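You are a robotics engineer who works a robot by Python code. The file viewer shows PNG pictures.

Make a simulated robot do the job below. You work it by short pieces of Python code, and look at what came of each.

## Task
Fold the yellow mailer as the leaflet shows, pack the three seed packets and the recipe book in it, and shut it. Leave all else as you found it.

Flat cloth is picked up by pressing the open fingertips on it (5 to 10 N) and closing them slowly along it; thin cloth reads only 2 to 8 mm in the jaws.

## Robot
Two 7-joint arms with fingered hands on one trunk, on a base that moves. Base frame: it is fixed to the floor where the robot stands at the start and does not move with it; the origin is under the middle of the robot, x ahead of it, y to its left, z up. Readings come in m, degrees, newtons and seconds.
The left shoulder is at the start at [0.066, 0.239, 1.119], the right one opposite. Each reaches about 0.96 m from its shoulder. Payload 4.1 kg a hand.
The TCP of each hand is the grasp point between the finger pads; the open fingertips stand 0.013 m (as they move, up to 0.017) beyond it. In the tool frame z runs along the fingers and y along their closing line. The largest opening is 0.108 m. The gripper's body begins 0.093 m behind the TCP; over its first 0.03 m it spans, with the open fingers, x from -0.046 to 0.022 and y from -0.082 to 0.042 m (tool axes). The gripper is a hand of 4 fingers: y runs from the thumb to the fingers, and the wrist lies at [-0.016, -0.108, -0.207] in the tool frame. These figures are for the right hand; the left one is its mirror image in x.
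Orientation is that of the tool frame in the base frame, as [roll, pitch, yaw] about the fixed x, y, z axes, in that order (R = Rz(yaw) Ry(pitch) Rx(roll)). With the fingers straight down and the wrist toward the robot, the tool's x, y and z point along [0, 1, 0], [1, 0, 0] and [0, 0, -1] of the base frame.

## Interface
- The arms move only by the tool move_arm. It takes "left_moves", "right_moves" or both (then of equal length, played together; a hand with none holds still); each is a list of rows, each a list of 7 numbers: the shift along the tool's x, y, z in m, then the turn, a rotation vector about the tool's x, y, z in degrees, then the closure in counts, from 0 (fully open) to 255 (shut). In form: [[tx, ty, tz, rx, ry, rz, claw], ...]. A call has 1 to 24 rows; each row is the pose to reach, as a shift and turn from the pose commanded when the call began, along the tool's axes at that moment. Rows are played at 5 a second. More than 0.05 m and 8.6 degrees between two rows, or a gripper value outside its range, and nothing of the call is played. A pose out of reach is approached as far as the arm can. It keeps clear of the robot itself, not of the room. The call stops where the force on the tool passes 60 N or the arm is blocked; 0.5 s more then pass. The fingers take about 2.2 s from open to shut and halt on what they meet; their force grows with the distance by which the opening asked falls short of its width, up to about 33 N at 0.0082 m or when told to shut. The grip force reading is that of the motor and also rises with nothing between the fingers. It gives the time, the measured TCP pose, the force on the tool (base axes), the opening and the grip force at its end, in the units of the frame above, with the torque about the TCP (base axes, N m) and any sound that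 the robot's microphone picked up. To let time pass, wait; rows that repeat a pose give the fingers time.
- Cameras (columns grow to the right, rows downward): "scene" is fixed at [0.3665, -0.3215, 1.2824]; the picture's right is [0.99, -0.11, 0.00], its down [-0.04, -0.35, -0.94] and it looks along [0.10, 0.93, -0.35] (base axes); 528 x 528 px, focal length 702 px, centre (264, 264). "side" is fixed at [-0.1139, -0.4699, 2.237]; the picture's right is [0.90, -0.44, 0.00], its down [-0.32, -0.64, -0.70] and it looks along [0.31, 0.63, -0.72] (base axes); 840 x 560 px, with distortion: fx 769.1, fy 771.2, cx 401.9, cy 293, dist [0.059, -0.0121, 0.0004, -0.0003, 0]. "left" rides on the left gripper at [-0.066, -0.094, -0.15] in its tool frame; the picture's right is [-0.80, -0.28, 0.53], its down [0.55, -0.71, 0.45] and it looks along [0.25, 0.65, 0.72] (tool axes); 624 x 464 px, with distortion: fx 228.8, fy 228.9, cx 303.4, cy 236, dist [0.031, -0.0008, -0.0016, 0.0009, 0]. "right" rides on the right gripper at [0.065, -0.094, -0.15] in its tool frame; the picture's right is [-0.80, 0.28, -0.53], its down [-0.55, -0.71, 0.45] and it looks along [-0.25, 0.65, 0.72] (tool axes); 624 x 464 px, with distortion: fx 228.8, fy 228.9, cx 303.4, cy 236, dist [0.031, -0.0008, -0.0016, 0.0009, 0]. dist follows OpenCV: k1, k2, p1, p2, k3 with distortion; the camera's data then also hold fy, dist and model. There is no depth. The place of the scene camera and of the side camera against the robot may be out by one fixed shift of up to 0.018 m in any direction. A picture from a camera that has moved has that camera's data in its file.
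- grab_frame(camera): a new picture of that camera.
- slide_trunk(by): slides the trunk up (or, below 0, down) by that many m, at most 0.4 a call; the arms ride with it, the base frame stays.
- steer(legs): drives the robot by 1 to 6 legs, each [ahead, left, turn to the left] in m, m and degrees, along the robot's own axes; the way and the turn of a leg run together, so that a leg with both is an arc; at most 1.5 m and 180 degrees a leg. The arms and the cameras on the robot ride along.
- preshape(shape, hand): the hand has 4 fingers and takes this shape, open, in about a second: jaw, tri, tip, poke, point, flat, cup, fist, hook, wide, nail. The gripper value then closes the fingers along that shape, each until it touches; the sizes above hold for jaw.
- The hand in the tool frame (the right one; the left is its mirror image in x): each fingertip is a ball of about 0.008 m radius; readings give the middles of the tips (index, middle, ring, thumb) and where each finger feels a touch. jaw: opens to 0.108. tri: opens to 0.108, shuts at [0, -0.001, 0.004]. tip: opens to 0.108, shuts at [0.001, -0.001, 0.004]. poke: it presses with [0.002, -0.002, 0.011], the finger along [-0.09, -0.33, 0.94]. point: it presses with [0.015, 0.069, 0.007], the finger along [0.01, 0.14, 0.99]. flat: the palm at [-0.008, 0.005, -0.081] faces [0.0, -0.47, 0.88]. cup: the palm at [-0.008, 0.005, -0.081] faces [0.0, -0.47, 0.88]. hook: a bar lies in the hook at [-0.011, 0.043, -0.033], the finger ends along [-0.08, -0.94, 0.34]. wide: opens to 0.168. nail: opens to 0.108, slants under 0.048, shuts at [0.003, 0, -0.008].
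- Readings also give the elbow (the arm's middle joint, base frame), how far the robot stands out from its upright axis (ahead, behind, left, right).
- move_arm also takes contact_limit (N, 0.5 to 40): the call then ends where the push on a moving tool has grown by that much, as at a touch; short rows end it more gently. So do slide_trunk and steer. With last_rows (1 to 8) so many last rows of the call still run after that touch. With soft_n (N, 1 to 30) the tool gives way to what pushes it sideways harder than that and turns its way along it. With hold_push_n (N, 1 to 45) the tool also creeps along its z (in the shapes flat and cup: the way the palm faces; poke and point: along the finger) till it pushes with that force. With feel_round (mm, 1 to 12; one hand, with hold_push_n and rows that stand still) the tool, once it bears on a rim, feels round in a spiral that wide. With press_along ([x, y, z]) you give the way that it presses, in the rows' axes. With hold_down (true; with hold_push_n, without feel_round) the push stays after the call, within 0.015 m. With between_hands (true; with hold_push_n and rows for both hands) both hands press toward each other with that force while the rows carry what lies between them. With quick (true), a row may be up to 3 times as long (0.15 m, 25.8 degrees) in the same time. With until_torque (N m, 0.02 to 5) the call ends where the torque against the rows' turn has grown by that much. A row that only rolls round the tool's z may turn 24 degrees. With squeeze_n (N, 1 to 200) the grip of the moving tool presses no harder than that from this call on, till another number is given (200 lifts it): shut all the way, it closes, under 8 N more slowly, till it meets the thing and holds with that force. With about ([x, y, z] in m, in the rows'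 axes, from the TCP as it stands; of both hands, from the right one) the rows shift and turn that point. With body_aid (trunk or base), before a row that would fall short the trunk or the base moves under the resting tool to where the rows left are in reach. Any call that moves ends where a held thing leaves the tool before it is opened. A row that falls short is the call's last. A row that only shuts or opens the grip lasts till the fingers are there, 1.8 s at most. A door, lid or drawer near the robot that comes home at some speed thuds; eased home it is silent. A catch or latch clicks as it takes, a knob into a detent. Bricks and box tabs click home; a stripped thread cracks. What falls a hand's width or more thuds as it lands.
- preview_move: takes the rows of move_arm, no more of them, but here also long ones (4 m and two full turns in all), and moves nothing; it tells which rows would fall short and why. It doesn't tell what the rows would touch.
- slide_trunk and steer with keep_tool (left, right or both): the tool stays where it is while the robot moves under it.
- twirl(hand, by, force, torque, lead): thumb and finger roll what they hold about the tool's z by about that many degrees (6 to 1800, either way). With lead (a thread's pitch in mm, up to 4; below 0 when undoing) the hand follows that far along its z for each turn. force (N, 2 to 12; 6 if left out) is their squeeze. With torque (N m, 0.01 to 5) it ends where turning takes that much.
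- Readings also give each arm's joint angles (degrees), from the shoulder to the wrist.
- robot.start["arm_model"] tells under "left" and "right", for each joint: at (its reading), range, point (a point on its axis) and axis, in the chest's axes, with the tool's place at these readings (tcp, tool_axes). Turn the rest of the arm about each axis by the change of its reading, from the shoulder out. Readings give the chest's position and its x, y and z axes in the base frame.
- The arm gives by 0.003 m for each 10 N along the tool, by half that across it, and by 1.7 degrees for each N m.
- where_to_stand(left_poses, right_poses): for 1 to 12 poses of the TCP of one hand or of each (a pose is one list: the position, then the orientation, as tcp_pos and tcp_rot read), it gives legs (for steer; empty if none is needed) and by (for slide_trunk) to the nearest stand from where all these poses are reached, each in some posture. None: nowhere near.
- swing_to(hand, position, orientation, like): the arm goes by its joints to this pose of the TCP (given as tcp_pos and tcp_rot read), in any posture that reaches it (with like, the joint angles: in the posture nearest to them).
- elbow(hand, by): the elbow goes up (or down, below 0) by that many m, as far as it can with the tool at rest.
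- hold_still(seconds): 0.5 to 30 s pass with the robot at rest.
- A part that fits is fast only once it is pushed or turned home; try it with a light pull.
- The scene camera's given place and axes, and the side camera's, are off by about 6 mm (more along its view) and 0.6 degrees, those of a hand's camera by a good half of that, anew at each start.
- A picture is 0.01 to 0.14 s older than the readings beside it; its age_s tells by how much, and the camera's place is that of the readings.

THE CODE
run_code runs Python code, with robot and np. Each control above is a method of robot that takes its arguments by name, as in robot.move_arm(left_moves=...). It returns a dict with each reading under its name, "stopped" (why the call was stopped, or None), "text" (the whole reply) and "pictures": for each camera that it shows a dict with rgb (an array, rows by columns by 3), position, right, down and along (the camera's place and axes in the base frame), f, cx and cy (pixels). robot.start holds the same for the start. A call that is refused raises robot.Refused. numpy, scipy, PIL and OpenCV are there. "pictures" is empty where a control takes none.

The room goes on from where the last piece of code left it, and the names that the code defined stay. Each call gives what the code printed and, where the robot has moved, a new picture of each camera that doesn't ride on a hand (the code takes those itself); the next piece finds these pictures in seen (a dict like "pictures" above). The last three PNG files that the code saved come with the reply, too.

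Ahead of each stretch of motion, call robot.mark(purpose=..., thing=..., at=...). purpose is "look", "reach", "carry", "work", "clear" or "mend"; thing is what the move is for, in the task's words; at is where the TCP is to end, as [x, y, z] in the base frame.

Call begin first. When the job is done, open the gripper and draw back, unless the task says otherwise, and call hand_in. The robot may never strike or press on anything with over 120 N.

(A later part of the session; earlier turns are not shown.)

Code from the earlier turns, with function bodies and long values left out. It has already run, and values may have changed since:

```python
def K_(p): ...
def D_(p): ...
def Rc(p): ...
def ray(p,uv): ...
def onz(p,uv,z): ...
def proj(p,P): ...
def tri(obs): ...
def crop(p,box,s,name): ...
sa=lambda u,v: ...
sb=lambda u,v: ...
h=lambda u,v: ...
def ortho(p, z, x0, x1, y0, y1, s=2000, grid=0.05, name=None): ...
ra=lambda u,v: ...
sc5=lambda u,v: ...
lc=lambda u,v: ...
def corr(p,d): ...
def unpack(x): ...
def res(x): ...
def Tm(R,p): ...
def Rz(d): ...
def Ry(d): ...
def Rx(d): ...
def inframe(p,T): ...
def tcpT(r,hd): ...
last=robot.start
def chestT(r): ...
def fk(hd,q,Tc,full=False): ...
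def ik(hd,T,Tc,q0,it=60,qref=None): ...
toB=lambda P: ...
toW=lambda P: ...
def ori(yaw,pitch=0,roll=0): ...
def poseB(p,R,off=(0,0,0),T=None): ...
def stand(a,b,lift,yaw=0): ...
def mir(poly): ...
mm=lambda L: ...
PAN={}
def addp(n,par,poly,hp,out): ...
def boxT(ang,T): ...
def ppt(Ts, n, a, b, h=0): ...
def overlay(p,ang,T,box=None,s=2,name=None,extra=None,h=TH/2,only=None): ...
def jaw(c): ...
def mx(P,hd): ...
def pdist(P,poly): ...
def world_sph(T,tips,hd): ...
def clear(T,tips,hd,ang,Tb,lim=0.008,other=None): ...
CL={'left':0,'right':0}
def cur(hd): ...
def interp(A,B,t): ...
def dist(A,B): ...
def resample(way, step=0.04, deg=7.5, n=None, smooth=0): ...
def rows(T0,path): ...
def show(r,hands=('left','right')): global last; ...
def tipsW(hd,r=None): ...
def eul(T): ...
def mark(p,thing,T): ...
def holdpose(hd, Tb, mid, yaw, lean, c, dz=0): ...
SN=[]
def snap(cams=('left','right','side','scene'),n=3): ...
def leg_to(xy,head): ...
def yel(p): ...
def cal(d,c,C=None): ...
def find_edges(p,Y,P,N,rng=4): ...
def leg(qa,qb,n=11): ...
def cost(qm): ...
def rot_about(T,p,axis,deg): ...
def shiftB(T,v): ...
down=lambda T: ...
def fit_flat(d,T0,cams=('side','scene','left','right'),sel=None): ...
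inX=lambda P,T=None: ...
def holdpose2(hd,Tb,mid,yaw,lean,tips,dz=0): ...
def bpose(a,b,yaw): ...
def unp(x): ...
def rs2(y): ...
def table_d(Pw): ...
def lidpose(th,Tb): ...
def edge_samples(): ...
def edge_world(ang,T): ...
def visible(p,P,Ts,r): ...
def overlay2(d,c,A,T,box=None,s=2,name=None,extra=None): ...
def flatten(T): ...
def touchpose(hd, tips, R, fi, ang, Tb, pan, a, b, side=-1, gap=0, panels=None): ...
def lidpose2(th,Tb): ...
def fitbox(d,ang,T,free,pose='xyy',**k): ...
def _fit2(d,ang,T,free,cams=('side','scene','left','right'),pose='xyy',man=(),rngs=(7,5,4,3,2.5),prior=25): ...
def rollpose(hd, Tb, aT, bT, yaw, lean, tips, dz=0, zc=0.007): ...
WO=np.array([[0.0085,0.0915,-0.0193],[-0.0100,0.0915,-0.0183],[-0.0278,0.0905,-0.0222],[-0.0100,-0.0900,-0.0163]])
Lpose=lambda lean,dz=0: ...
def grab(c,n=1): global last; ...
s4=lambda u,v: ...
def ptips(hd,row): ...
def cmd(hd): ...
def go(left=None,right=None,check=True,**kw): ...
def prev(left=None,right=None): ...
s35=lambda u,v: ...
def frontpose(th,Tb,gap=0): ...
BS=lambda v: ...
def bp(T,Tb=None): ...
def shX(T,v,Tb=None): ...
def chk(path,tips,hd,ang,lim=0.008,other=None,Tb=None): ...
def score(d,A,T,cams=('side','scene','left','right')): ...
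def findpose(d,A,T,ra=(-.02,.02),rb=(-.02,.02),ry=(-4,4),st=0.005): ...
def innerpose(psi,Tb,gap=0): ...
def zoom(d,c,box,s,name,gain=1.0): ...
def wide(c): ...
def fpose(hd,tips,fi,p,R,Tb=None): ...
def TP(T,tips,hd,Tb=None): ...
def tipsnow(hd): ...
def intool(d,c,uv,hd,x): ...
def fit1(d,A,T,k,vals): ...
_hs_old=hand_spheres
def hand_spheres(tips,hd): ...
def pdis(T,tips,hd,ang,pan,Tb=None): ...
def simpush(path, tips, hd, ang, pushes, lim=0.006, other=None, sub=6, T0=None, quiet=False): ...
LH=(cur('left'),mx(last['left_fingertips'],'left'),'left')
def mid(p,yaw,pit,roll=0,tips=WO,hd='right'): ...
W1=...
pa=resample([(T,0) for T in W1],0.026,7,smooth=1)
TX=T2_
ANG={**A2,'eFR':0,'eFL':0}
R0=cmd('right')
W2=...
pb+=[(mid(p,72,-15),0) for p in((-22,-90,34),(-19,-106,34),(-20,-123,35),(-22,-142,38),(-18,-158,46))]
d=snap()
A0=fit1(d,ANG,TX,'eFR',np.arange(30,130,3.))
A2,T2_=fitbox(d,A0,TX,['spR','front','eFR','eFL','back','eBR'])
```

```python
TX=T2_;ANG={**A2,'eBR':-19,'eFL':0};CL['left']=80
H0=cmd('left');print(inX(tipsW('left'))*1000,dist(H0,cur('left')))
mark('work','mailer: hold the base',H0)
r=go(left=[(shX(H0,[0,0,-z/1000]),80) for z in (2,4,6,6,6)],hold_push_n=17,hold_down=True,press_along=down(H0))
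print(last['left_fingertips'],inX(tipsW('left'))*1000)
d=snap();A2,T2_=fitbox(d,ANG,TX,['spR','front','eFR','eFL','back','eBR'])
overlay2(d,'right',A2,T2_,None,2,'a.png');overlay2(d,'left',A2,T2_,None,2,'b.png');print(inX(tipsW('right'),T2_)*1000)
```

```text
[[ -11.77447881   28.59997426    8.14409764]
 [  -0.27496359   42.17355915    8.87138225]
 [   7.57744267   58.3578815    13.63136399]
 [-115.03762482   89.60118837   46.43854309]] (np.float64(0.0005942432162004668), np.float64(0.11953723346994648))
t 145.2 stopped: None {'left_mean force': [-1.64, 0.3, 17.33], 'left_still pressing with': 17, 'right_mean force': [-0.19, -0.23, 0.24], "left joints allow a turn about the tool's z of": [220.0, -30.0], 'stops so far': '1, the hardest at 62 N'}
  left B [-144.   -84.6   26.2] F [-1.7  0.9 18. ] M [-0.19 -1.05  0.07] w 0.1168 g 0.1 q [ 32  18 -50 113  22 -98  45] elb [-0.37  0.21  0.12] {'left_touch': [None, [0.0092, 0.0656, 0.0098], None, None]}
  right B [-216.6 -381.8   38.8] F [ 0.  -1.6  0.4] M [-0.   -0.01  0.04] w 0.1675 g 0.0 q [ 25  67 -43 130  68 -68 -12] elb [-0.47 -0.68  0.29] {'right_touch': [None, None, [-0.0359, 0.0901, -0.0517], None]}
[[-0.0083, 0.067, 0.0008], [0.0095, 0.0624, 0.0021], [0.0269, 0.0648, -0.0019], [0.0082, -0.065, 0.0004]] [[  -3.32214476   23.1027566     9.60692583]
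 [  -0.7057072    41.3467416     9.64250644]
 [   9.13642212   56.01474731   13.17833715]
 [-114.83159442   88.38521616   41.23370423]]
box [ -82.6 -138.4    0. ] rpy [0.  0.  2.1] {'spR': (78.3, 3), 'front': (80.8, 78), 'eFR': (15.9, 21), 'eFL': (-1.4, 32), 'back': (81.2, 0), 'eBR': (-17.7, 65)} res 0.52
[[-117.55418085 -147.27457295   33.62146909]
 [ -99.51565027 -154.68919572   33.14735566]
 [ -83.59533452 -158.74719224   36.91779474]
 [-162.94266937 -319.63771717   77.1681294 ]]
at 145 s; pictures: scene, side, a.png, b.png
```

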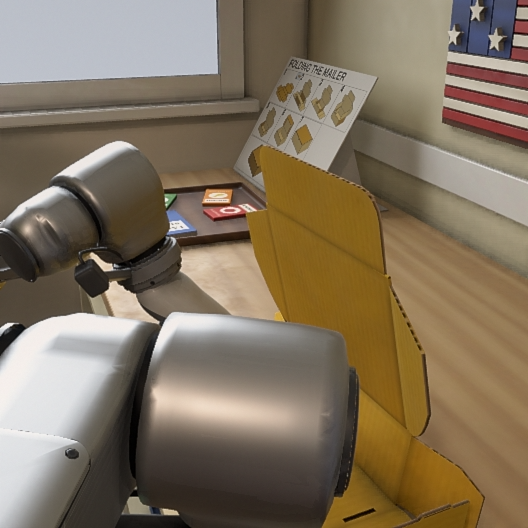

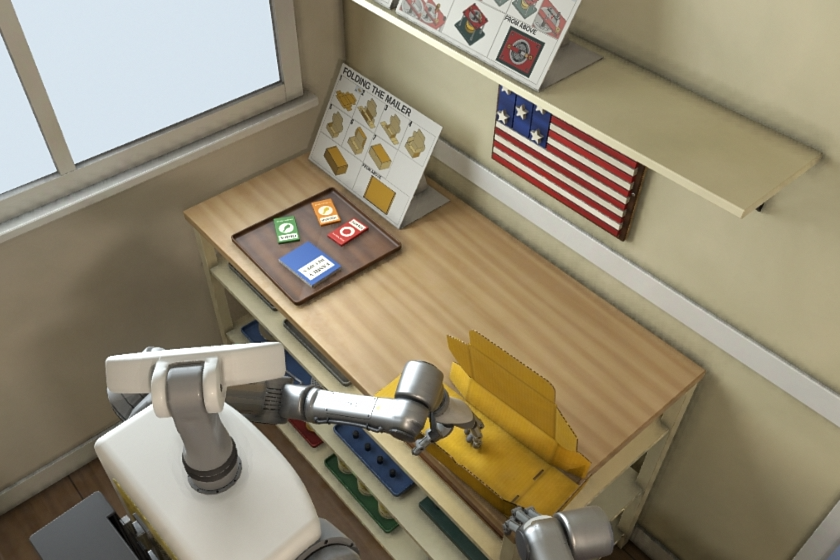

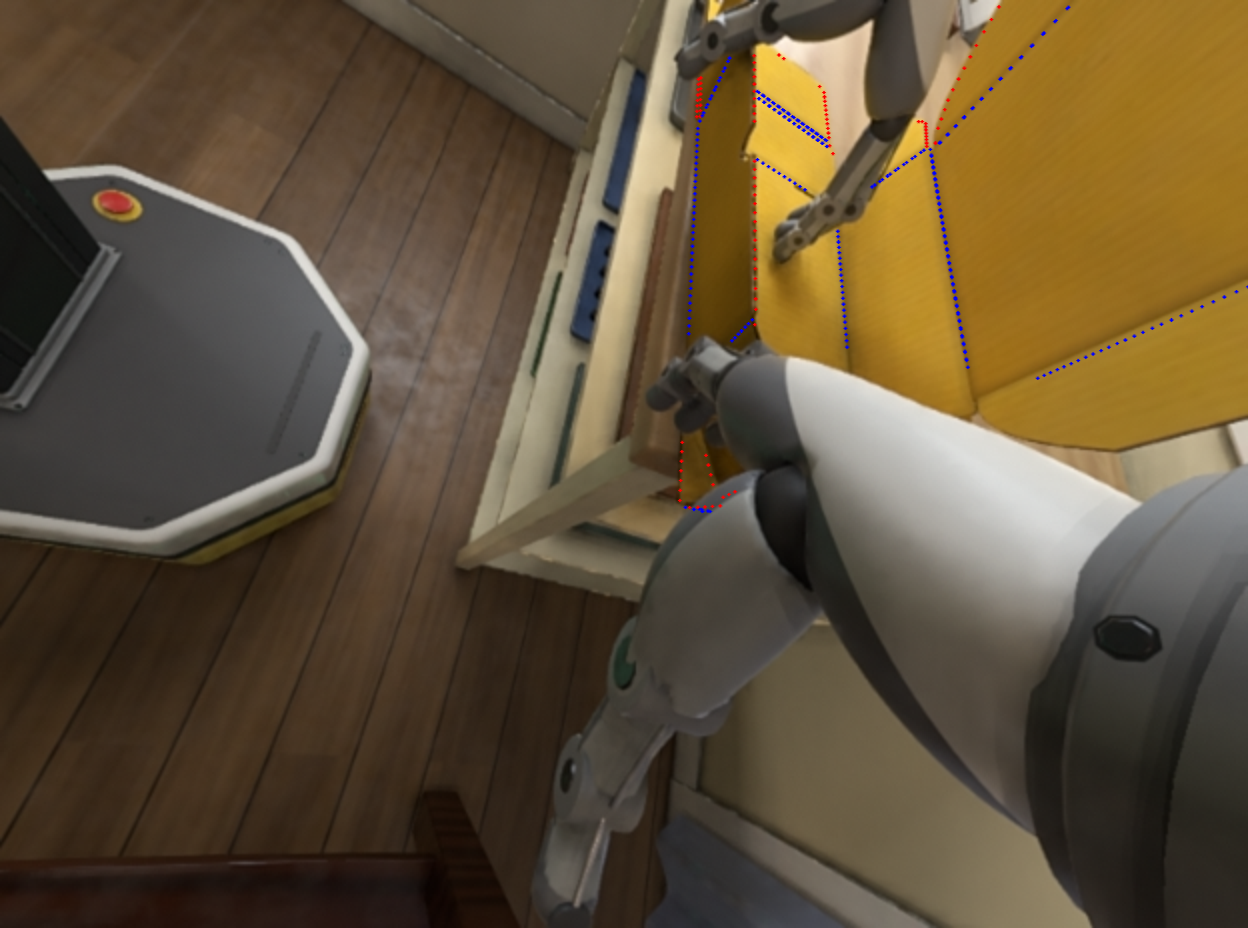

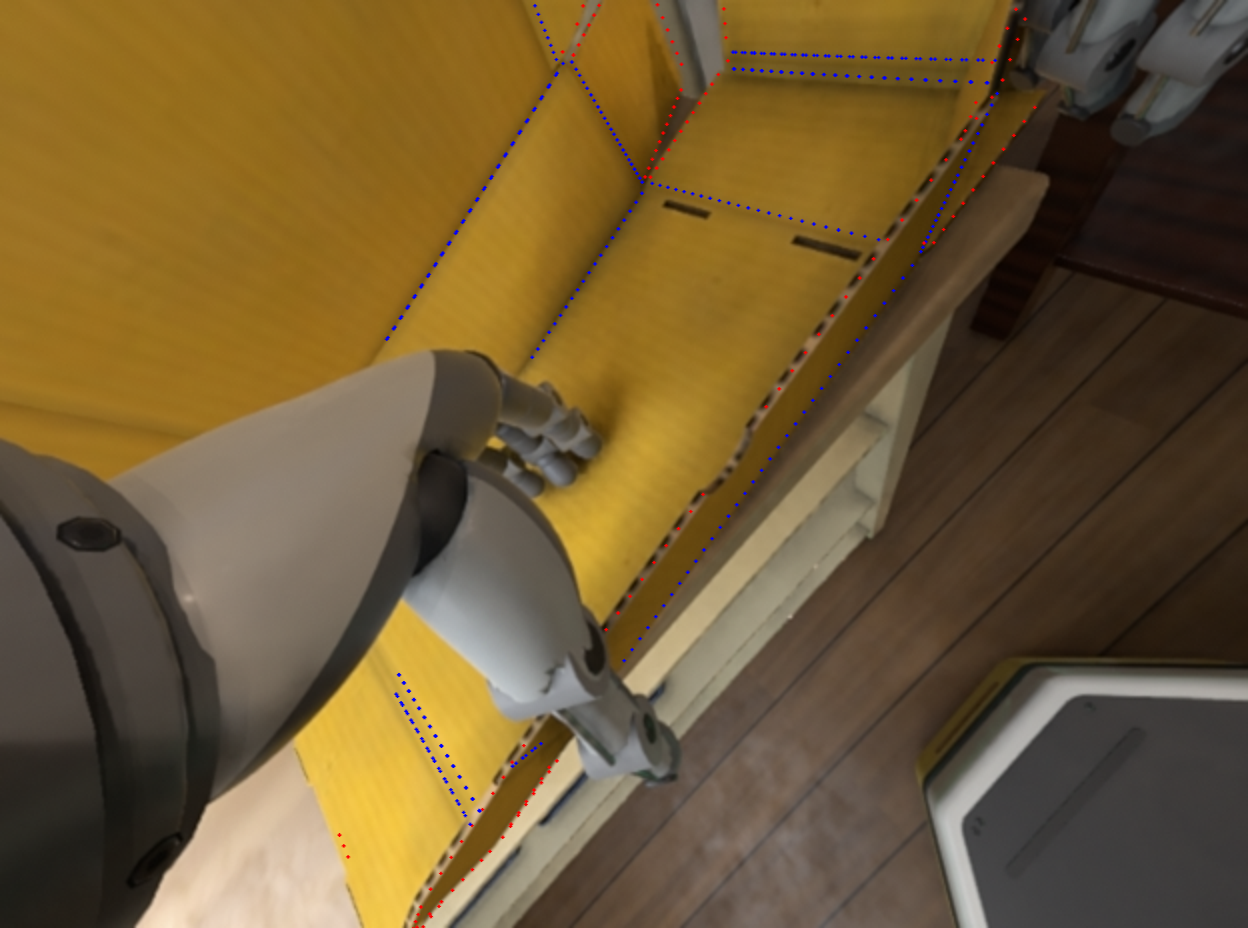

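```python
ts=[s['r'].get('t') for s in SN];print(ts[-16:])
dw=[s for s in SN if s['r'].get('t')==129.5][0];dj=[s for s in SN if s['r'].get('t')==145.2][0]
zoom(dw,'right',(330,0,450,120),8,'a.png');zoom(dj,'right',(360,20,480,140),8,'b.png')
```

```text
[116.2, 119.6, 122.7, 125.6, 125.6, 126.7, 129.5, 131.2, 131.2, 133.5, 135.0, 135.0, 137.8, 142.2, 143.6, 145.2]
at 145 s; pictures: a.png, b.png
```

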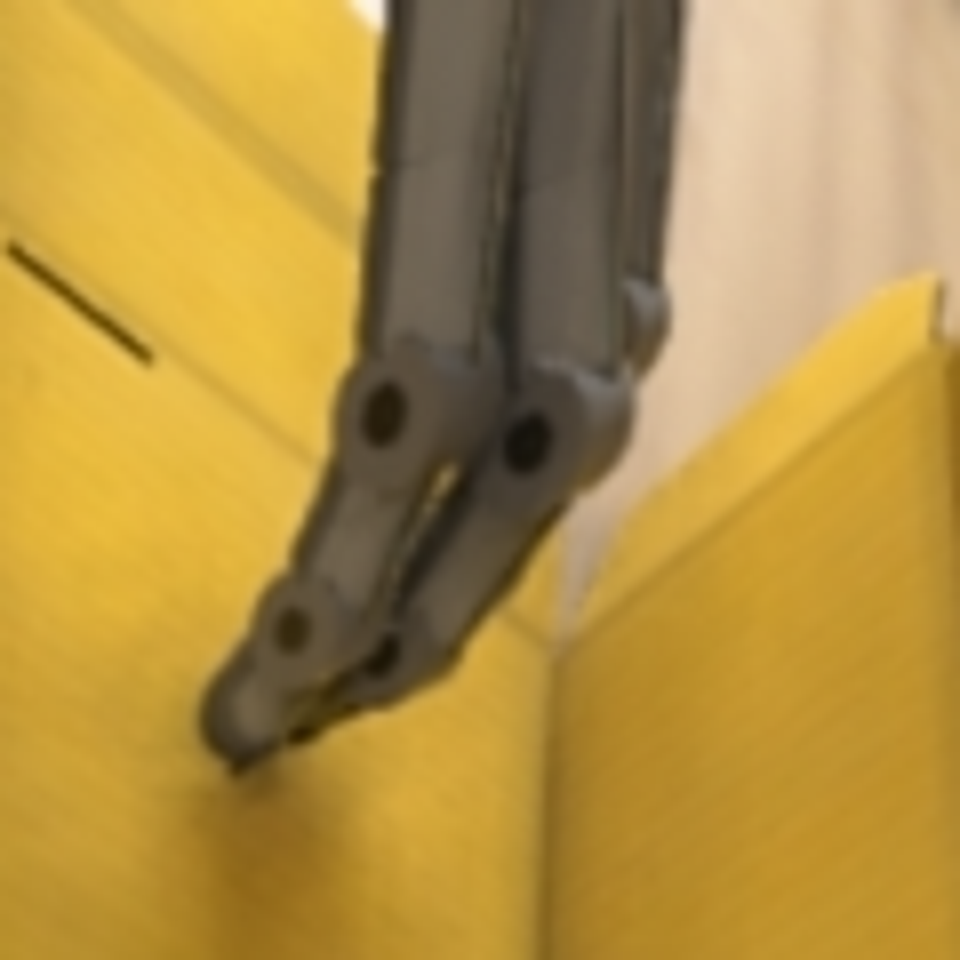

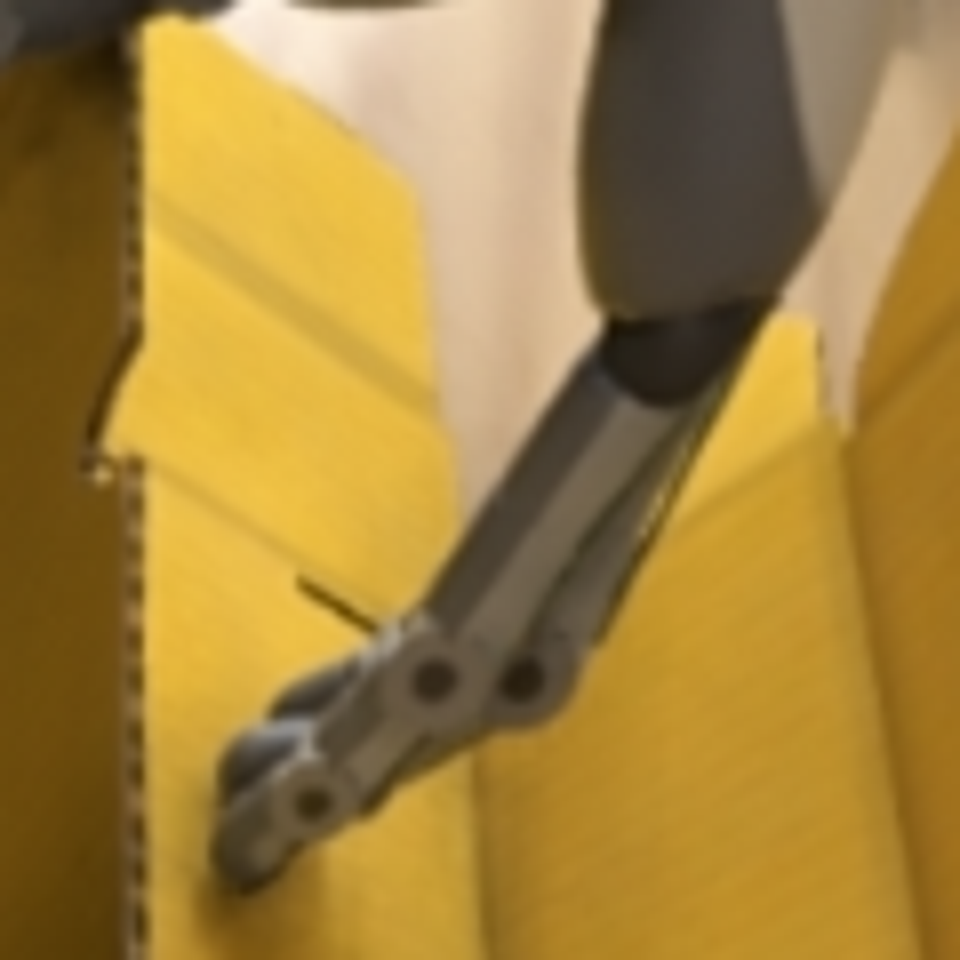

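```python
for dd,o,pts in((dw,(330,0),(('iPIP',(385,412),-.019),('iDIP',(290,627),-.017),('itip',(240,715),-.009),('mPIP',(527,440),0.001),('mDIP',(380,657),.002))),(dj,(360,20),(('iMCP',(670,340),-.013),('iPIP',(433,680),-.019),('iDIP',(312,802),-.017),('itip',(252,850),-.0085),('mPIP',(522,680),0.001)))):
    print([(n,(intool(dd,'right',(o[0]+u/8-.44,o[1]+v/8-.44),'left',x)*1000).round(0).tolist()) for n,(u,v),x in pts],dd['r']['left_fingertips'][:2])
```

```text
[('iPIP', [-19.0, 72.0, -61.0]), ('iDIP', [-17.0, 86.0, -37.0]), ('itip', [-9.0, 92.0, -20.0]), ('mPIP', [1.0, 84.0, -68.0]), ('mDIP', [2.0, 96.0, -38.0])] [[-0.0089, 0.0909, -0.0195], [0.0101, 0.0924, -0.0189]]
[('iMCP', [-13.0, 32.0, -84.0]), ('iPIP', [-19.0, 55.0, -42.0]), ('iDIP', [-17.0, 64.0, -16.0]), ('itip', [-9.0, 70.0, 1.0]), ('mPIP', [1.0, 70.0, -46.0])] [[-0.0083, 0.067, 0.0008], [0.0095, 0.0624, 0.0021]]
at 145 s; pictures: none, as the robot has not moved
```

```python
_hs2=hand_spheres
def hand_spheres(tips,hd):
    N,A=_hs2(tips,hd);k=np.array([n[:3] not in('idx','mid','rng') for n in N]);N=list(N[k]);A=list(A[k])
    for i,(n,M,L) in enumerate(zip(('idx','mid','rng'),([0.011,0.030,-0.083],[-0.011,0.033,-0.083],[-0.033,0.029,-0.083]),(.0475,.053,.051))):
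        M=np.array(M);t=np.array(tips[i]);dd=t-M;Ld=np.linalg.norm(dd);u=dd/Ld;w=np.array([0,u[2],-u[1]]);hh=min(.034,np.sqrt(max(0,L**2-(Ld/2)**2)))*.88
        P1=M+dd*.5+w*hh;P2=M+dd*.82+w*hh*.58
        for nn,a,b,r0,r1,kk in((n+'1',M,P1,.0105,.0105,10),(n+'2',P1,P2,.0105,.009,7),(n+'T',P2,t,.009,.008,4)):
            for s in np.linspace(0,1,kk): N.append(nn);A.append(np.r_[mx(a+(b-a)*s,hd),r0+(r1-r0)*s])
    return np.array(N),np.array(A)
TX=T2_;ANG={**A2,'eFL':0};R0=cmd('right');LH=(cur('left'),mx(last['left_fingertips'],'left'),'left')
W2=[R0]+[mid(p,70,-12) for p in((-78,-156,32),(-58,-150,32),(-41,-137,32),(-29,-120,32),(-24,-100,32),(-28,-83,32))]
pb=resample([(T,0) for T in W2],0.014,7,smooth=1)
pb+=[(mid(p,70,-12),0) for p in((-24,-92,32),(-21,-108,32),(-22,-125,34),(-24,-144,40),(-20,-160,52))]
A_=simpush(pb,WO,'right',{**ANG,'front':84},{'eFR':('eFR',1)},0.008,LH,T0=R0)
mark('work','mailer: fold the right front ear in',pb[-6][0])
r=go(right=pb);print(last['left_fingertips'])
d=snap();A0=fit1(d,ANG,TX,'eFR',np.arange(30,130,3.));A0=fit1(d,A0,TX,'front',np.arange(60,100,2.));A0=fit1(d,A0,TX,'eFR',np.arange(30,130,3.));print(A0['eFR'])
A2,T2_=fitbox(d,A0,TX,['spR','front','eFR','eFL','back','eBR'])
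overlay2(d,'right',A2,T2_,None,2,'a.png');overlay2(d,'left',A2,T2_,None,2,'b.png');
```

```text
0 [-87.0, -156.0, 33.0] {'eFR': 31} {'eFR': ('rng2', [143, 163])} {}
1 [-74.0, -155.0, 32.0] {'eFR': 44} {'eFR': ('rng2', [131, 165])} {}
2 [-61.0, -150.0, 32.0] {'eFR': 56} {'eFR': ('rng2', [130, 170])} {}
3 [-49.0, -143.0, 32.0] {'eFR': 70} {'eFR': ('mid2', [127, 156])} {}
4 [-39.0, -134.0, 32.0] {'eFR': 85} {'eFR': ('mid2', [126, 161])} {}
5 [-31.0, -123.0, 32.0] {'eFR': 105} {'eFR': ('idxT', [107, 145])} {}
6 [-26.0, -110.0, 32.0] {'eFR': 122} {'eFR': ('idxT', [107, 151])} {}
7 [-25.0, -96.0, 32.0] {'eFR': 136} {'eFR': ('idxT', [107, 159])} {}
8 [-28.0, -83.0, 32.0] {'eFR': 149} {'eFR': ('idxT', [107, 166])} {'inR': 'th2:8'}
9 [-24.0, -92.0, 32.0] {'eFR': 149} {} {}
10 [-21.0, -108.0, 32.0] {'eFR': 149} {} {}
11 [-22.0, -125.0, 34.0] {'eFR': 149} {} {}
12 [-24.0, -144.0, 40.0] {'eFR': 149} {} {}
13 [-20.0, -160.0, 52.0] {'eFR': 149} {} {}
t 149.2 stopped: None {'left_still pressing with': 17, "right joints allow a turn about the tool's z of": [100.0, -180.0], 'stops so far': '1, the hardest at 62 N'}
  left B [-145.3  -82.8   27.7] F [-6.9  2.8 16.6] M [-0.14 -0.91  0.08] w 0.1162 g 0.1 q [ 32  18 -50 113  22 -99  45] elb [-0.37  0.21  0.13] {'left_touch': [None, [0.0092, 0.0688, 0.01], None, None]}
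  right B [-134.5 -384.5   54.1] F [0.2 0.4 0.3] M [ 0.   -0.02  0.03] w 0.1676 g 0.2 q [ 33  63 -43 117  77 -68 -21] elb [-0.42 -0.65  0.29] {}
[[-0.0088, 0.065, 0.0025], [0.0098, 0.0659, 0.0024], [0.0269, 0.0648, -0.0019], [0.0082, -0.065, 0.0004]]
75.0
box [ -82. -138.    0.] rpy [0. 0. 2.] {'spR': (80.3, 4), 'front': (75.3, 80), 'eFR': (70.4, 61), 'eFL': (-0.8, 30), 'back': (81.2, 0), 'eBR': (-18.9, 43)} res 0.61
at 149 s; pictures: scene, side, a.png, b.png
```

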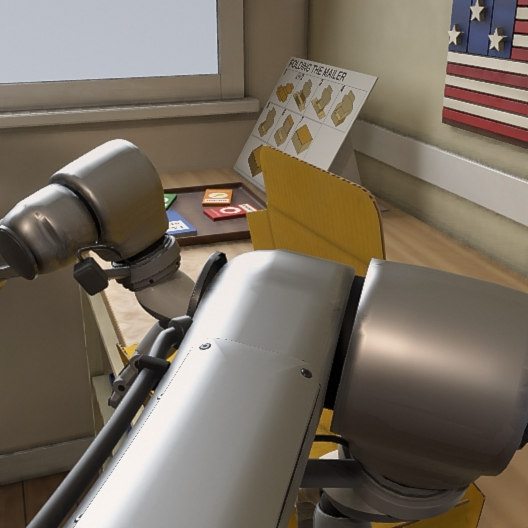

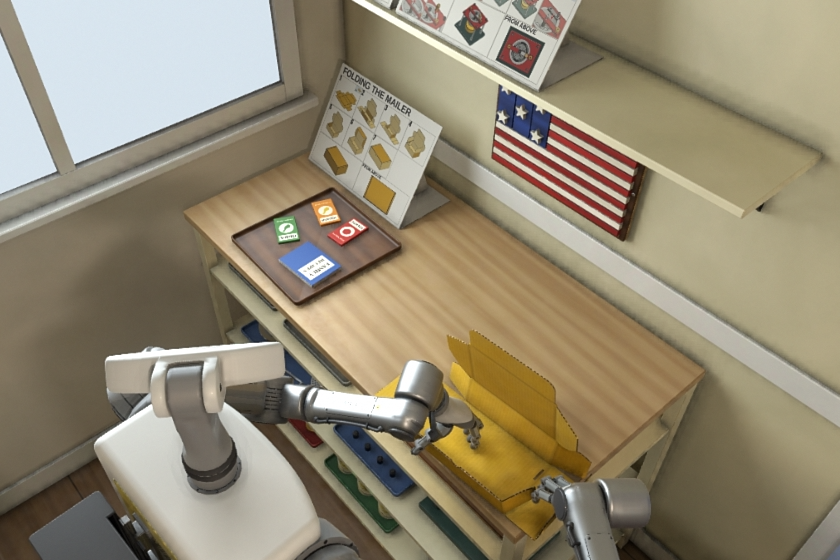

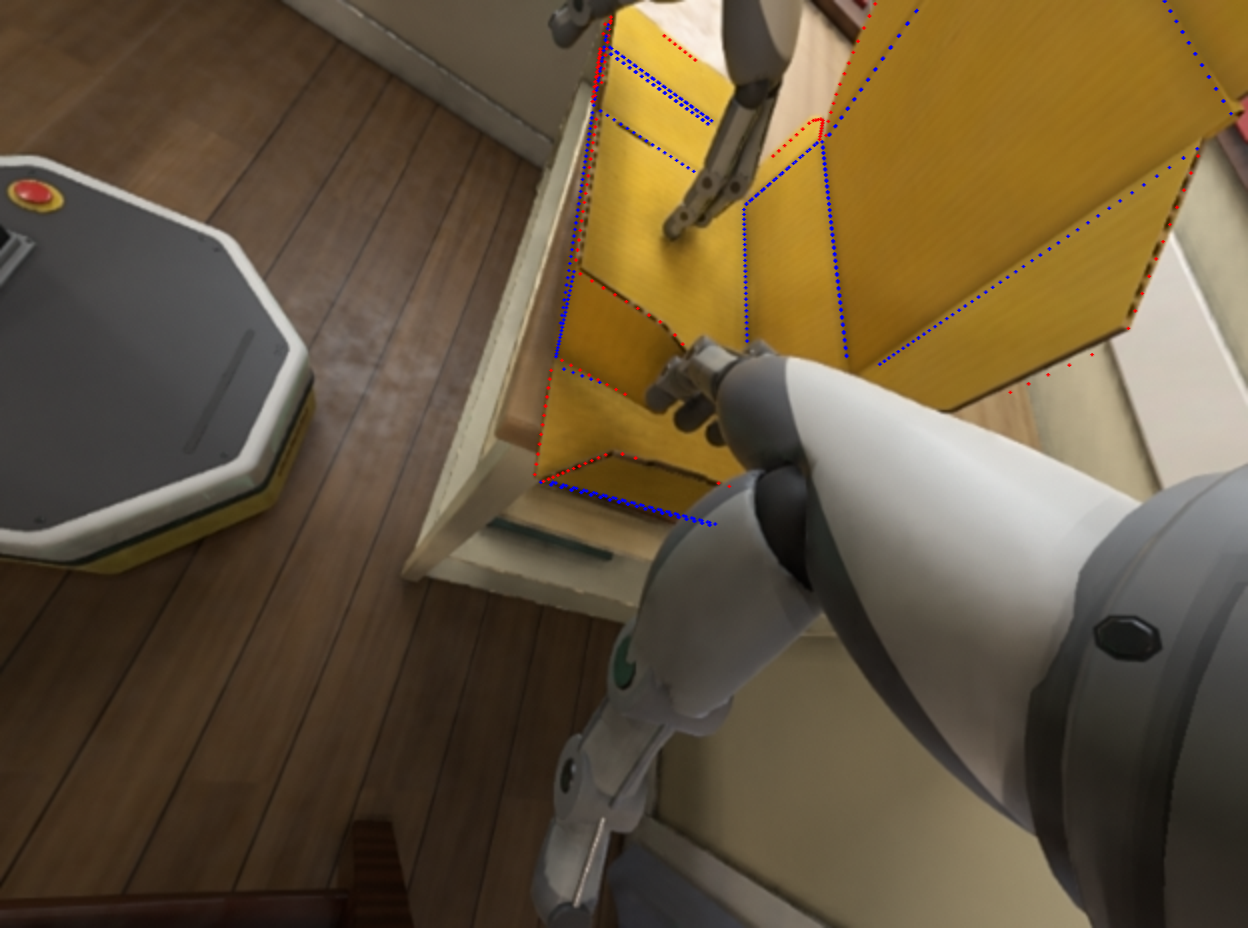

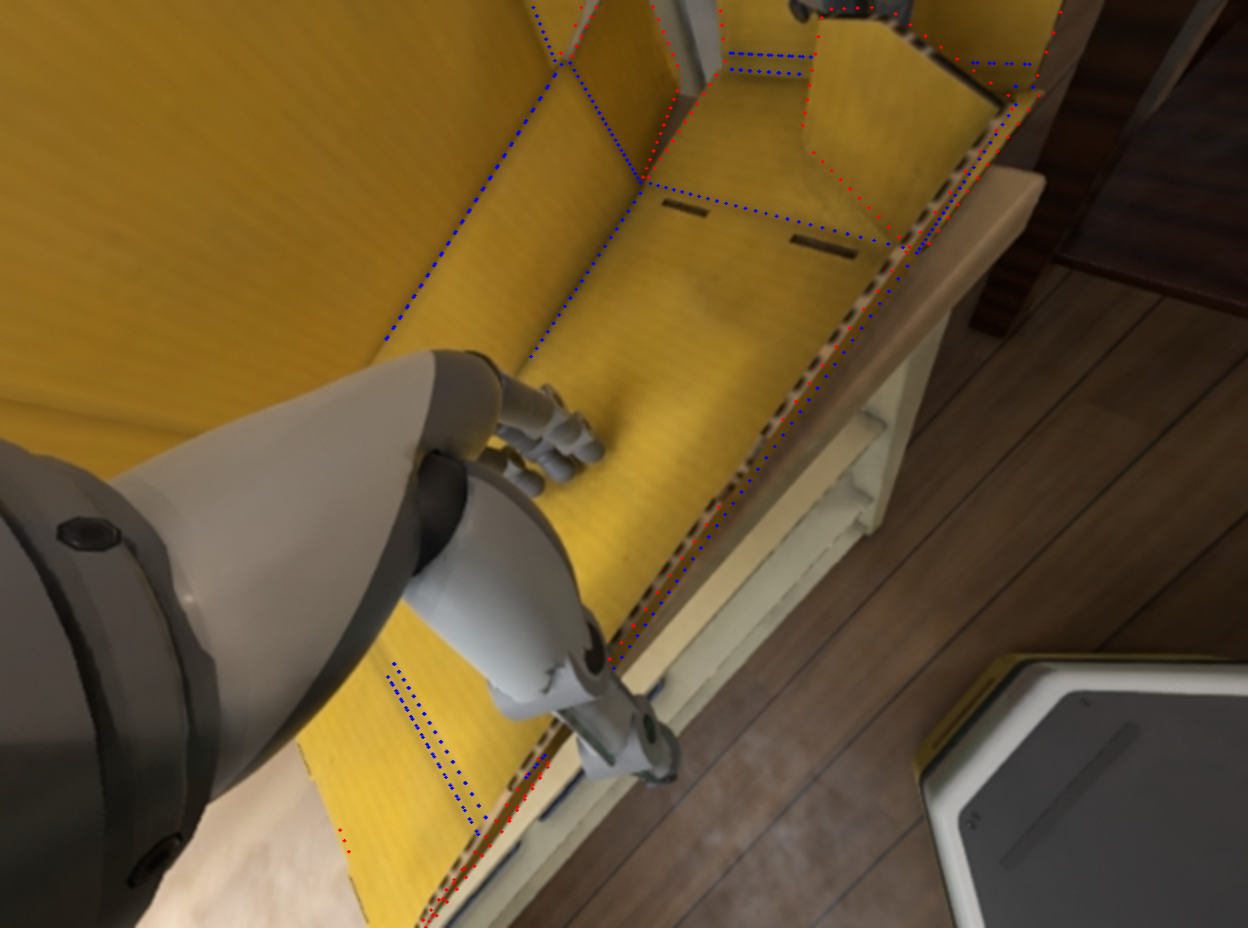

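```python
TX=T2_;ANG={**A2,'eFL':0};R0=cmd('right');LH=(cur('left'),mx(last['left_fingertips'],'left'),'left')
Y=68
W3=[R0]+[mid(*a) for a in(((-5,-165,82),69,-10),((30,-188,98),Y,-9),((90,-198,92),Y,-9),((132,-196,70),Y,-9),((140,-180,40),Y,-9),((134,-166,30),Y,-9))]
pa=resample([(T,0) for T in W3],0.03,7,smooth=1)
simpush(pa,WO,'right',ANG,{},0.016,LH,T0=R0)
W4=[W3[-1]]+[mid(p,Y,-9) for p in((108,-160,30),(84,-156,30),(62,-148,30),(45,-135,30),(32,-118,30),(24,-100,30),(24,-84,30))]
pb=resample([(T,0) for T in W4],0.014,7,smooth=1)
pb+=[(mid(p,Y,-9),0) for p in((20,-94,30),(20,-110,30),(22,-128,32),(24,-146,38),(22,-160,52))]
A_=simpush(pb,WO,'right',ANG,{'eBR':('eBR',1),'spR':('inR',-1)},0.012,LH,T0=W4[0]);prev(right=pa+pb[:10])
```

```text
0 [-5.0, -166.0, 78.0] {} {} {'eFR': 'idxT:13'}
1 [18.0, -180.0, 93.0] {} {} {'inR': 'rngT:16'}
2 [45.0, -190.0, 96.0] {} {} {'inR': 'midT:14', 'wR': 'mid2:12'}
3 [73.0, -195.0, 94.0] {} {} {'inR': 'midT:10', 'wR': 'idx2:15'}
4 [101.0, -197.0, 86.0] {} {} {'inR': 'idxT:11'}
5 [125.0, -195.0, 72.0] {} {} {'eBR': 'idxT:13'}
6 [137.0, -185.0, 50.0] {} {} {'eBR': 'idxT:4'}
7 [134.0, -166.0, 30.0] {} {} {'eBR': 'idx2:-1'}
0 [121.0, -163.0, 30.0] {'eBR': -1, 'spR': 80} {'eBR': ('idx2', [147, 164])} {}
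1 [107.0, -160.0, 30.0] {'eBR': 16, 'spR': 80} {'eBR': ('idx2', [149, 162])} {'inR': 'idx1:11'}
2 [93.0, -158.0, 30.0] {'eBR': 33, 'spR': 80} {'eBR': ('idx2', [147, 162])} {}
3 [80.0, -154.0, 30.0] {'eBR': 48, 'spR': 80} {'eBR': ('idx2', [141, 163])} {'wR': 'mid1:7'}
4 [67.0, -150.0, 30.0] {'eBR': 63, 'spR': 80} {'eBR': ('idx2', [122, 160])} {'inR': 'rng1:11', 'wR': 'mid1:4'}
5 [55.0, -143.0, 30.0] {'eBR': 76, 'spR': 80} {'eBR': ('idx2', [120, 166])} {'wR': 'rng1:6'}
6 [45.0, -134.0, 30.0] {'eBR': 88, 'spR': 80} {'eBR': ('idxT', [100, 169])} {'wR': 'rng1:5'}
7 [36.0, -123.0, 30.0] {'eBR': 98, 'spR': 80} {'eBR': ('idxT', [99, 176])} {}
8 [29.0, -111.0, 30.0] {'eBR': 109, 'spR': 80} {'eBR': ('mid2', [121, 168])} {}
9 [24.0, -98.0, 30.0] {'eBR': 120, 'spR': 80} {'eBR': ('mid2', [121, 175])} {'inR': 'th1:6'}
10 [24.0, -84.0, 30.0] {'eBR': 133, 'spR': 80} {'eBR': ('rng2', [126, 163])} {'inR': 'th1:0'}
11 [20.0, -94.0, 30.0] {'eBR': 133, 'spR': 80} {} {'eBR': 'rng2:11', 'inR': 'th1:5'}
12 [20.0, -110.0, 30.0] {'eBR': 133, 'spR': 80} {} {'inR': 'th0:12'}
13 [22.0, -128.0, 32.0] {'eBR': 133, 'spR': 80} {} {}
14 [24.0, -146.0, 38.0] {'eBR': 133, 'spR': 80} {} {}
15 [22.0, -160.0, 52.0] {'eBR': 133, 'spR': 80} {} {}
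every row is in reach
at 149 s; pictures: scene, side
```

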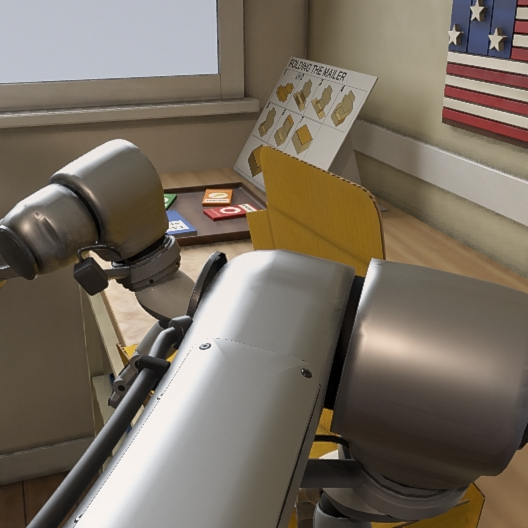

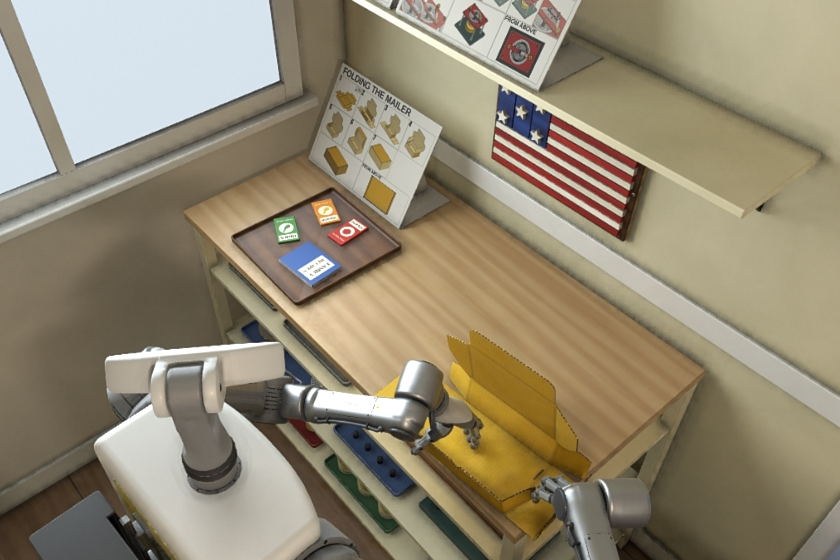

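```python
Y=68;PT=-7
W3=[R0]+[mid(*a) for a in(((-5,-168,82),69,-10),((30,-192,98),Y,-9),((90,-202,93),Y,-8),((136,-200,72),Y,PT),((146,-184,40),Y,PT),((139,-168,22),Y,PT))]
pa=resample([(T,0) for T in W3],0.03,7,smooth=1)
simpush(pa,WO,'right',ANG,{},0.016,LH,T0=R0)
W4=[W3[-1]]+[mid(p,Y,PT) for p in((110,-163,22),(84,-160,22),(61,-153,22),(43,-139,23),(30,-120,25),(24,-101,27),(25,-83,29))]
pb=resample([(T,0) for T in W4],0.0145,7,smooth=1)
pb+=[(mid(p,Y,PT),0) for p in((21,-94,29),(20,-110,29),(22,-128,32),(22,-146,40),(16,-160,56))]
for bk in (81,90):
    A_=simpush(pb,WO,'right',{**ANG,'back':bk},{'eBR':('eBR',1),'spR':('inR',-1)},0.012,LH,T0=W4[0])
print(len(pa),len(pb))
```

```text
0 [-6.0, -168.0, 77.0] {} {} {'eFR': 'idxT:14'}
1 [15.0, -181.0, 91.0] {} {} {'inR': 'rngT:14'}
2 [39.0, -192.0, 96.0] {} {} {'inR': 'midT:13'}
3 [66.0, -198.0, 95.0] {} {} {'inR': 'midT:10'}
4 [92.0, -201.0, 90.0] {} {} {'inR': 'idxT:8'}
5 [117.0, -201.0, 81.0] {} {} {}
6 [137.0, -196.0, 65.0] {} {} {'eBR': 'idxT:12'}
7 [144.0, -184.0, 42.0] {} {} {'eBR': 'idxT:9'}
8 [139.0, -168.0, 22.0] {} {} {'eBR': 'idx2:1'}
0 [126.0, -166.0, 22.0] {'eBR': -5, 'spR': 80} {'eBR': ('idx2', [144, 171])} {'inR': 'idx1:11'}
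1 [112.0, -164.0, 22.0] {'eBR': 11, 'spR': 80} {'eBR': ('idx1', [146, 168])} {'inR': 'idx1:2'}
2 [99.0, -162.0, 22.0] {'eBR': 25, 'spR': 80} {'eBR': ('idx1', [144, 168])} {'inR': 'idx1:1'}
3 [85.0, -160.0, 22.0] {'eBR': 39, 'spR': 80} {'eBR': ('idx1', [142, 170])} {'inR': 'mid1:2'}
4 [72.0, -156.0, 22.0] {'eBR': 51, 'spR': 80} {'eBR': ('idx2', [114, 161])} {'inR': 'rng1:2'}
5 [60.0, -151.0, 22.0] {'eBR': 64, 'spR': 80} {'eBR': ('idx2', [112, 166])} {'inR': 'rng1:1'}
6 [49.0, -143.0, 23.0] {'eBR': 76, 'spR': 80} {'eBR': ('idxT', [94, 167])} {'inR': 'rng1:5'}
7 [39.0, -134.0, 24.0] {'eBR': 88, 'spR': 80} {'eBR': ('idxT', [93, 173])} {'inR': 'palm:8'}
8 [32.0, -122.0, 25.0] {'eBR': 98, 'spR': 80} {'eBR': ('idxT', [93, 179])} {}
9 [27.0, -110.0, 26.0] {'eBR': 109, 'spR': 80} {'eBR': ('mid2', [117, 170])} {'inR': 'th0:6'}
10 [24.0, -96.0, 28.0] {'eBR': 120, 'spR': 80} {'eBR': ('mid2', [118, 176])} {'inR': 'th1:1'}
11 [25.0, -83.0, 29.0] {'eBR': 133, 'spR': 28} {'eBR': ('rng2', [125, 163]), 'spR': ('th3', [43, 277])} {}
12 [21.0, -94.0, 29.0] {'eBR': 133, 'spR': 28} {} {'eBR': 'rng2:11', 'inR': 'th3:1'}
13 [20.0, -110.0, 29.0] {'eBR': 133, 'spR': 28} {} {'eFR': 'idx1:11', 'inR': 'th3:9'}
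14 [22.0, -128.0, 32.0] {'eBR': 133, 'spR': 28} {} {'eFR': 'idx1:11'}
15 [22.0, -146.0, 40.0] {'eBR': 133, 'spR': 28} {} {'eFR': 'idxT:11'}
16 [16.0, -160.0, 56.0] {'eBR': 133, 'spR': 28} {} {}
0 [126.0, -166.0, 22.0] {'eBR': -15, 'spR': 80} {'eBR': ('idx2', [140, 175])} {'inR': 'idx1:11'}
1 [112.0, -164.0, 22.0] {'eBR': -1, 'spR': 80} {'eBR': ('idx1', [145, 170])} {'inR': 'idx1:2'}
2 [99.0, -162.0, 22.0] {'eBR': 14, 'spR': 80} {'eBR': ('idx1', [145, 167])} {'inR': 'idx1:1'}
3 [85.0, -160.0, 22.0] {'eBR': 29, 'spR': 80} {'eBR': ('idx1', [145, 167])} {'inR': 'mid1:2'}
4 [72.0, -156.0, 22.0] {'eBR': 45, 'spR': 80} {'eBR': ('idx2', [118, 157])} {'inR': 'rng1:2'}
5 [60.0, -151.0, 22.0] {'eBR': 61, 'spR': 80} {'eBR': ('idxT', [101, 159])} {'inR': 'rng1:1', 'wR': 'mid1:9'}
6 [49.0, -143.0, 23.0] {'eBR': 75, 'spR': 80} {'eBR': ('idxT', [101, 164])} {'inR': 'rng1:5', 'wR': 'mid1:9'}
7 [39.0, -134.0, 24.0] {'eBR': 88, 'spR': 80} {'eBR': ('idxT', [102, 169])} {'inR': 'palm:8', 'wR': 'rng1:5'}
8 [32.0, -122.0, 25.0] {'eBR': 99, 'spR': 80} {'eBR': ('idxT', [103, 176])} {'wR': 'rng1:6'}
9 [27.0, -110.0, 26.0] {'eBR': 112, 'spR': 80} {'eBR': ('mid2', [125, 163])} {'inR': 'th0:6', 'wR': 'palm:9'}
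10 [24.0, -96.0, 28.0] {'eBR': 125, 'spR': 80} {'eBR': ('rng2', [130, 150])} {'inR': 'th1:1', 'wR': 'palm:8'}
11 [25.0, -83.0, 29.0] {'eBR': 141, 'spR': 28} {'eBR': ('rng2', [131, 156]), 'spR': ('th3', [43, 277])} {'wR': 'palm:7'}
12 [21.0, -94.0, 29.0] {'eBR': 141, 'spR': 28} {} {'eBR': 'rng2:10', 'inR': 'th3:1', 'wR': 'palm:10'}
13 [20.0, -110.0, 29.0] {'eBR': 141, 'spR': 28} {} {'eFR': 'idx1:11', 'inR': 'th3:9'}
14 [22.0, -128.0, 32.0] {'eBR': 141, 'spR': 28} {} {'eFR': 'idx1:11', 'wR': 'rng1:10'}
15 [22.0, -146.0, 40.0] {'eBR': 141, 'spR': 28} {} {'eFR': 'idxT:11', 'wR': 'rng1:7'}
16 [16.0, -160.0, 56.0] {'eBR': 141, 'spR': 28} {} {'wR': 'rng1:7'}
9 17
at 149 s; pictures: none, as the robot has not moved
```

```python
PT=-8.5
W3=[R0]+[mid(*a) for a in(((-5,-168,82),69,-10),((30,-192,99),Y,-9),((90,-202,96),Y,-8),((136,-200,74),Y,PT),((147,-184,42),Y,PT),((140,-167,25),Y,PT))]
pa=resample([(T,0) for T in W3],0.034,7,smooth=1)
W4=[W3[-1]]+[mid(p,Y,pt) for p,pt in(((110,-161,25),PT),((84,-159,25),PT),((61,-153,24),PT),((43,-140,24),PT),((29,-121,25),-9),((22,-101,27),-11),((24,-84,29),-13.5))]
pb=resample([(T,0) for T in W4],0.0145,7,smooth=1)
pb+=[(mid(p,Y,pt),0) for p,pt in(((20,-95,29),-12),((19,-112,29),-11),((20,-130,32),-10),((18,-148,42),-10),((12,-162,58),-10))]
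A_=simpush(pb,WO,'right',{**ANG,'back':85},{'eBR':('eBR',1)},0.012,LH,T0=W4[0])
mark('reach','mailer: right back ear',pa[-1][0])
r=go(right=pa)
d=snap(('side','left','right'),2);A2,T2_=fitbox(d,ANG,TX,['spR','front','eFR','back','eBR'])
overlay2(d,'left',A2,T2_,None,2,'b.png');overlay2(d,'right',A2,T2_,None,2,'a.png');
```

```text
0 [126.0, -164.0, 25.0] {'eBR': -11} {'eBR': ('idx2', [146, 171])} {}
1 [113.0, -162.0, 25.0] {'eBR': 4} {'eBR': ('idx1', [149, 166])} {'inR': 'idx1:7'}
2 [99.0, -160.0, 25.0] {'eBR': 21} {'eBR': ('idx1', [148, 164])} {'inR': 'idx1:7'}
3 [86.0, -159.0, 25.0] {'eBR': 35} {'eBR': ('idx2', [142, 164])} {'inR': 'mid1:6'}
4 [72.0, -156.0, 24.0] {'eBR': 50} {'eBR': ('idx2', [119, 158])} {'inR': 'rng1:5', 'wR': 'mid1:11'}
5 [59.0, -151.0, 24.0] {'eBR': 64} {'eBR': ('idx2', [117, 164])} {'inR': 'rng1:4', 'wR': 'mid1:10'}
6 [48.0, -143.0, 24.0] {'eBR': 76} {'eBR': ('idxT', [98, 167])} {'inR': 'rng1:8', 'wR': 'rng1:10'}
7 [38.0, -134.0, 24.0] {'eBR': 88} {'eBR': ('idxT', [98, 173])} {'inR': 'palm:11', 'wR': 'rng1:9'}
8 [31.0, -122.0, 25.0] {'eBR': 98} {'eBR': ('idxT', [98, 179])} {}
9 [25.0, -110.0, 26.0] {'eBR': 111} {'eBR': ('mid2', [120, 168])} {'inR': 'th0:10'}
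10 [23.0, -97.0, 27.0] {'eBR': 123} {'eBR': ('rng2', [126, 156])} {'inR': 'th1:8'}
11 [24.0, -84.0, 29.0] {'eBR': 138} {'eBR': ('rng2', [128, 161])} {'inR': 'th2:6'}
12 [20.0, -95.0, 29.0] {'eBR': 138} {} {'eBR': 'rng2:11', 'inR': 'th1:9'}
13 [19.0, -112.0, 29.0] {'eBR': 138} {} {}
14 [20.0, -130.0, 32.0] {'eBR': 138} {} {'eFR': 'idx1:11'}
15 [18.0, -148.0, 42.0] {'eBR': 138} {} {'eFR': 'idxT:8'}
16 [12.0, -162.0, 58.0] {'eBR': 138} {} {}
t 151.3 stopped: None {'left_still pressing with': 17, "right joints allow a turn about the tool's z of": [200.0, -50.0], 'stops so far': '1, the hardest at 62 N'}
  left B [-145.2  -82.8   27.4] F [-4.8  2.1 17. ] M [-0.16 -0.84  0.06] w 0.1166 g 0.1 q [ 32  18 -50 113  22 -99  45] elb [-0.37  0.21  0.13] {'left_touch': [None, [0.0087, 0.069, 0.0099], None, None]}
  right B [  22.7 -384.8   20.8] F [-0.2 -0.4  0.5] M [0.02 0.02 0.01] w 0.1673 g 0.0 q [ 47  46 -44  79  82 -69 -41] elb [-0.32 -0.56  0.27] {}
box [ -82.3 -139.2    0. ] rpy [0.  0.  2.2] {'spR': (79.2, 6), 'front': (76.0, 52), 'eFR': (69.0, 68), 'back': (81.1, 0), 'eBR': (-17.7, 73)} res 0.45
at 151 s; pictures: scene, side, b.png, a.png
```

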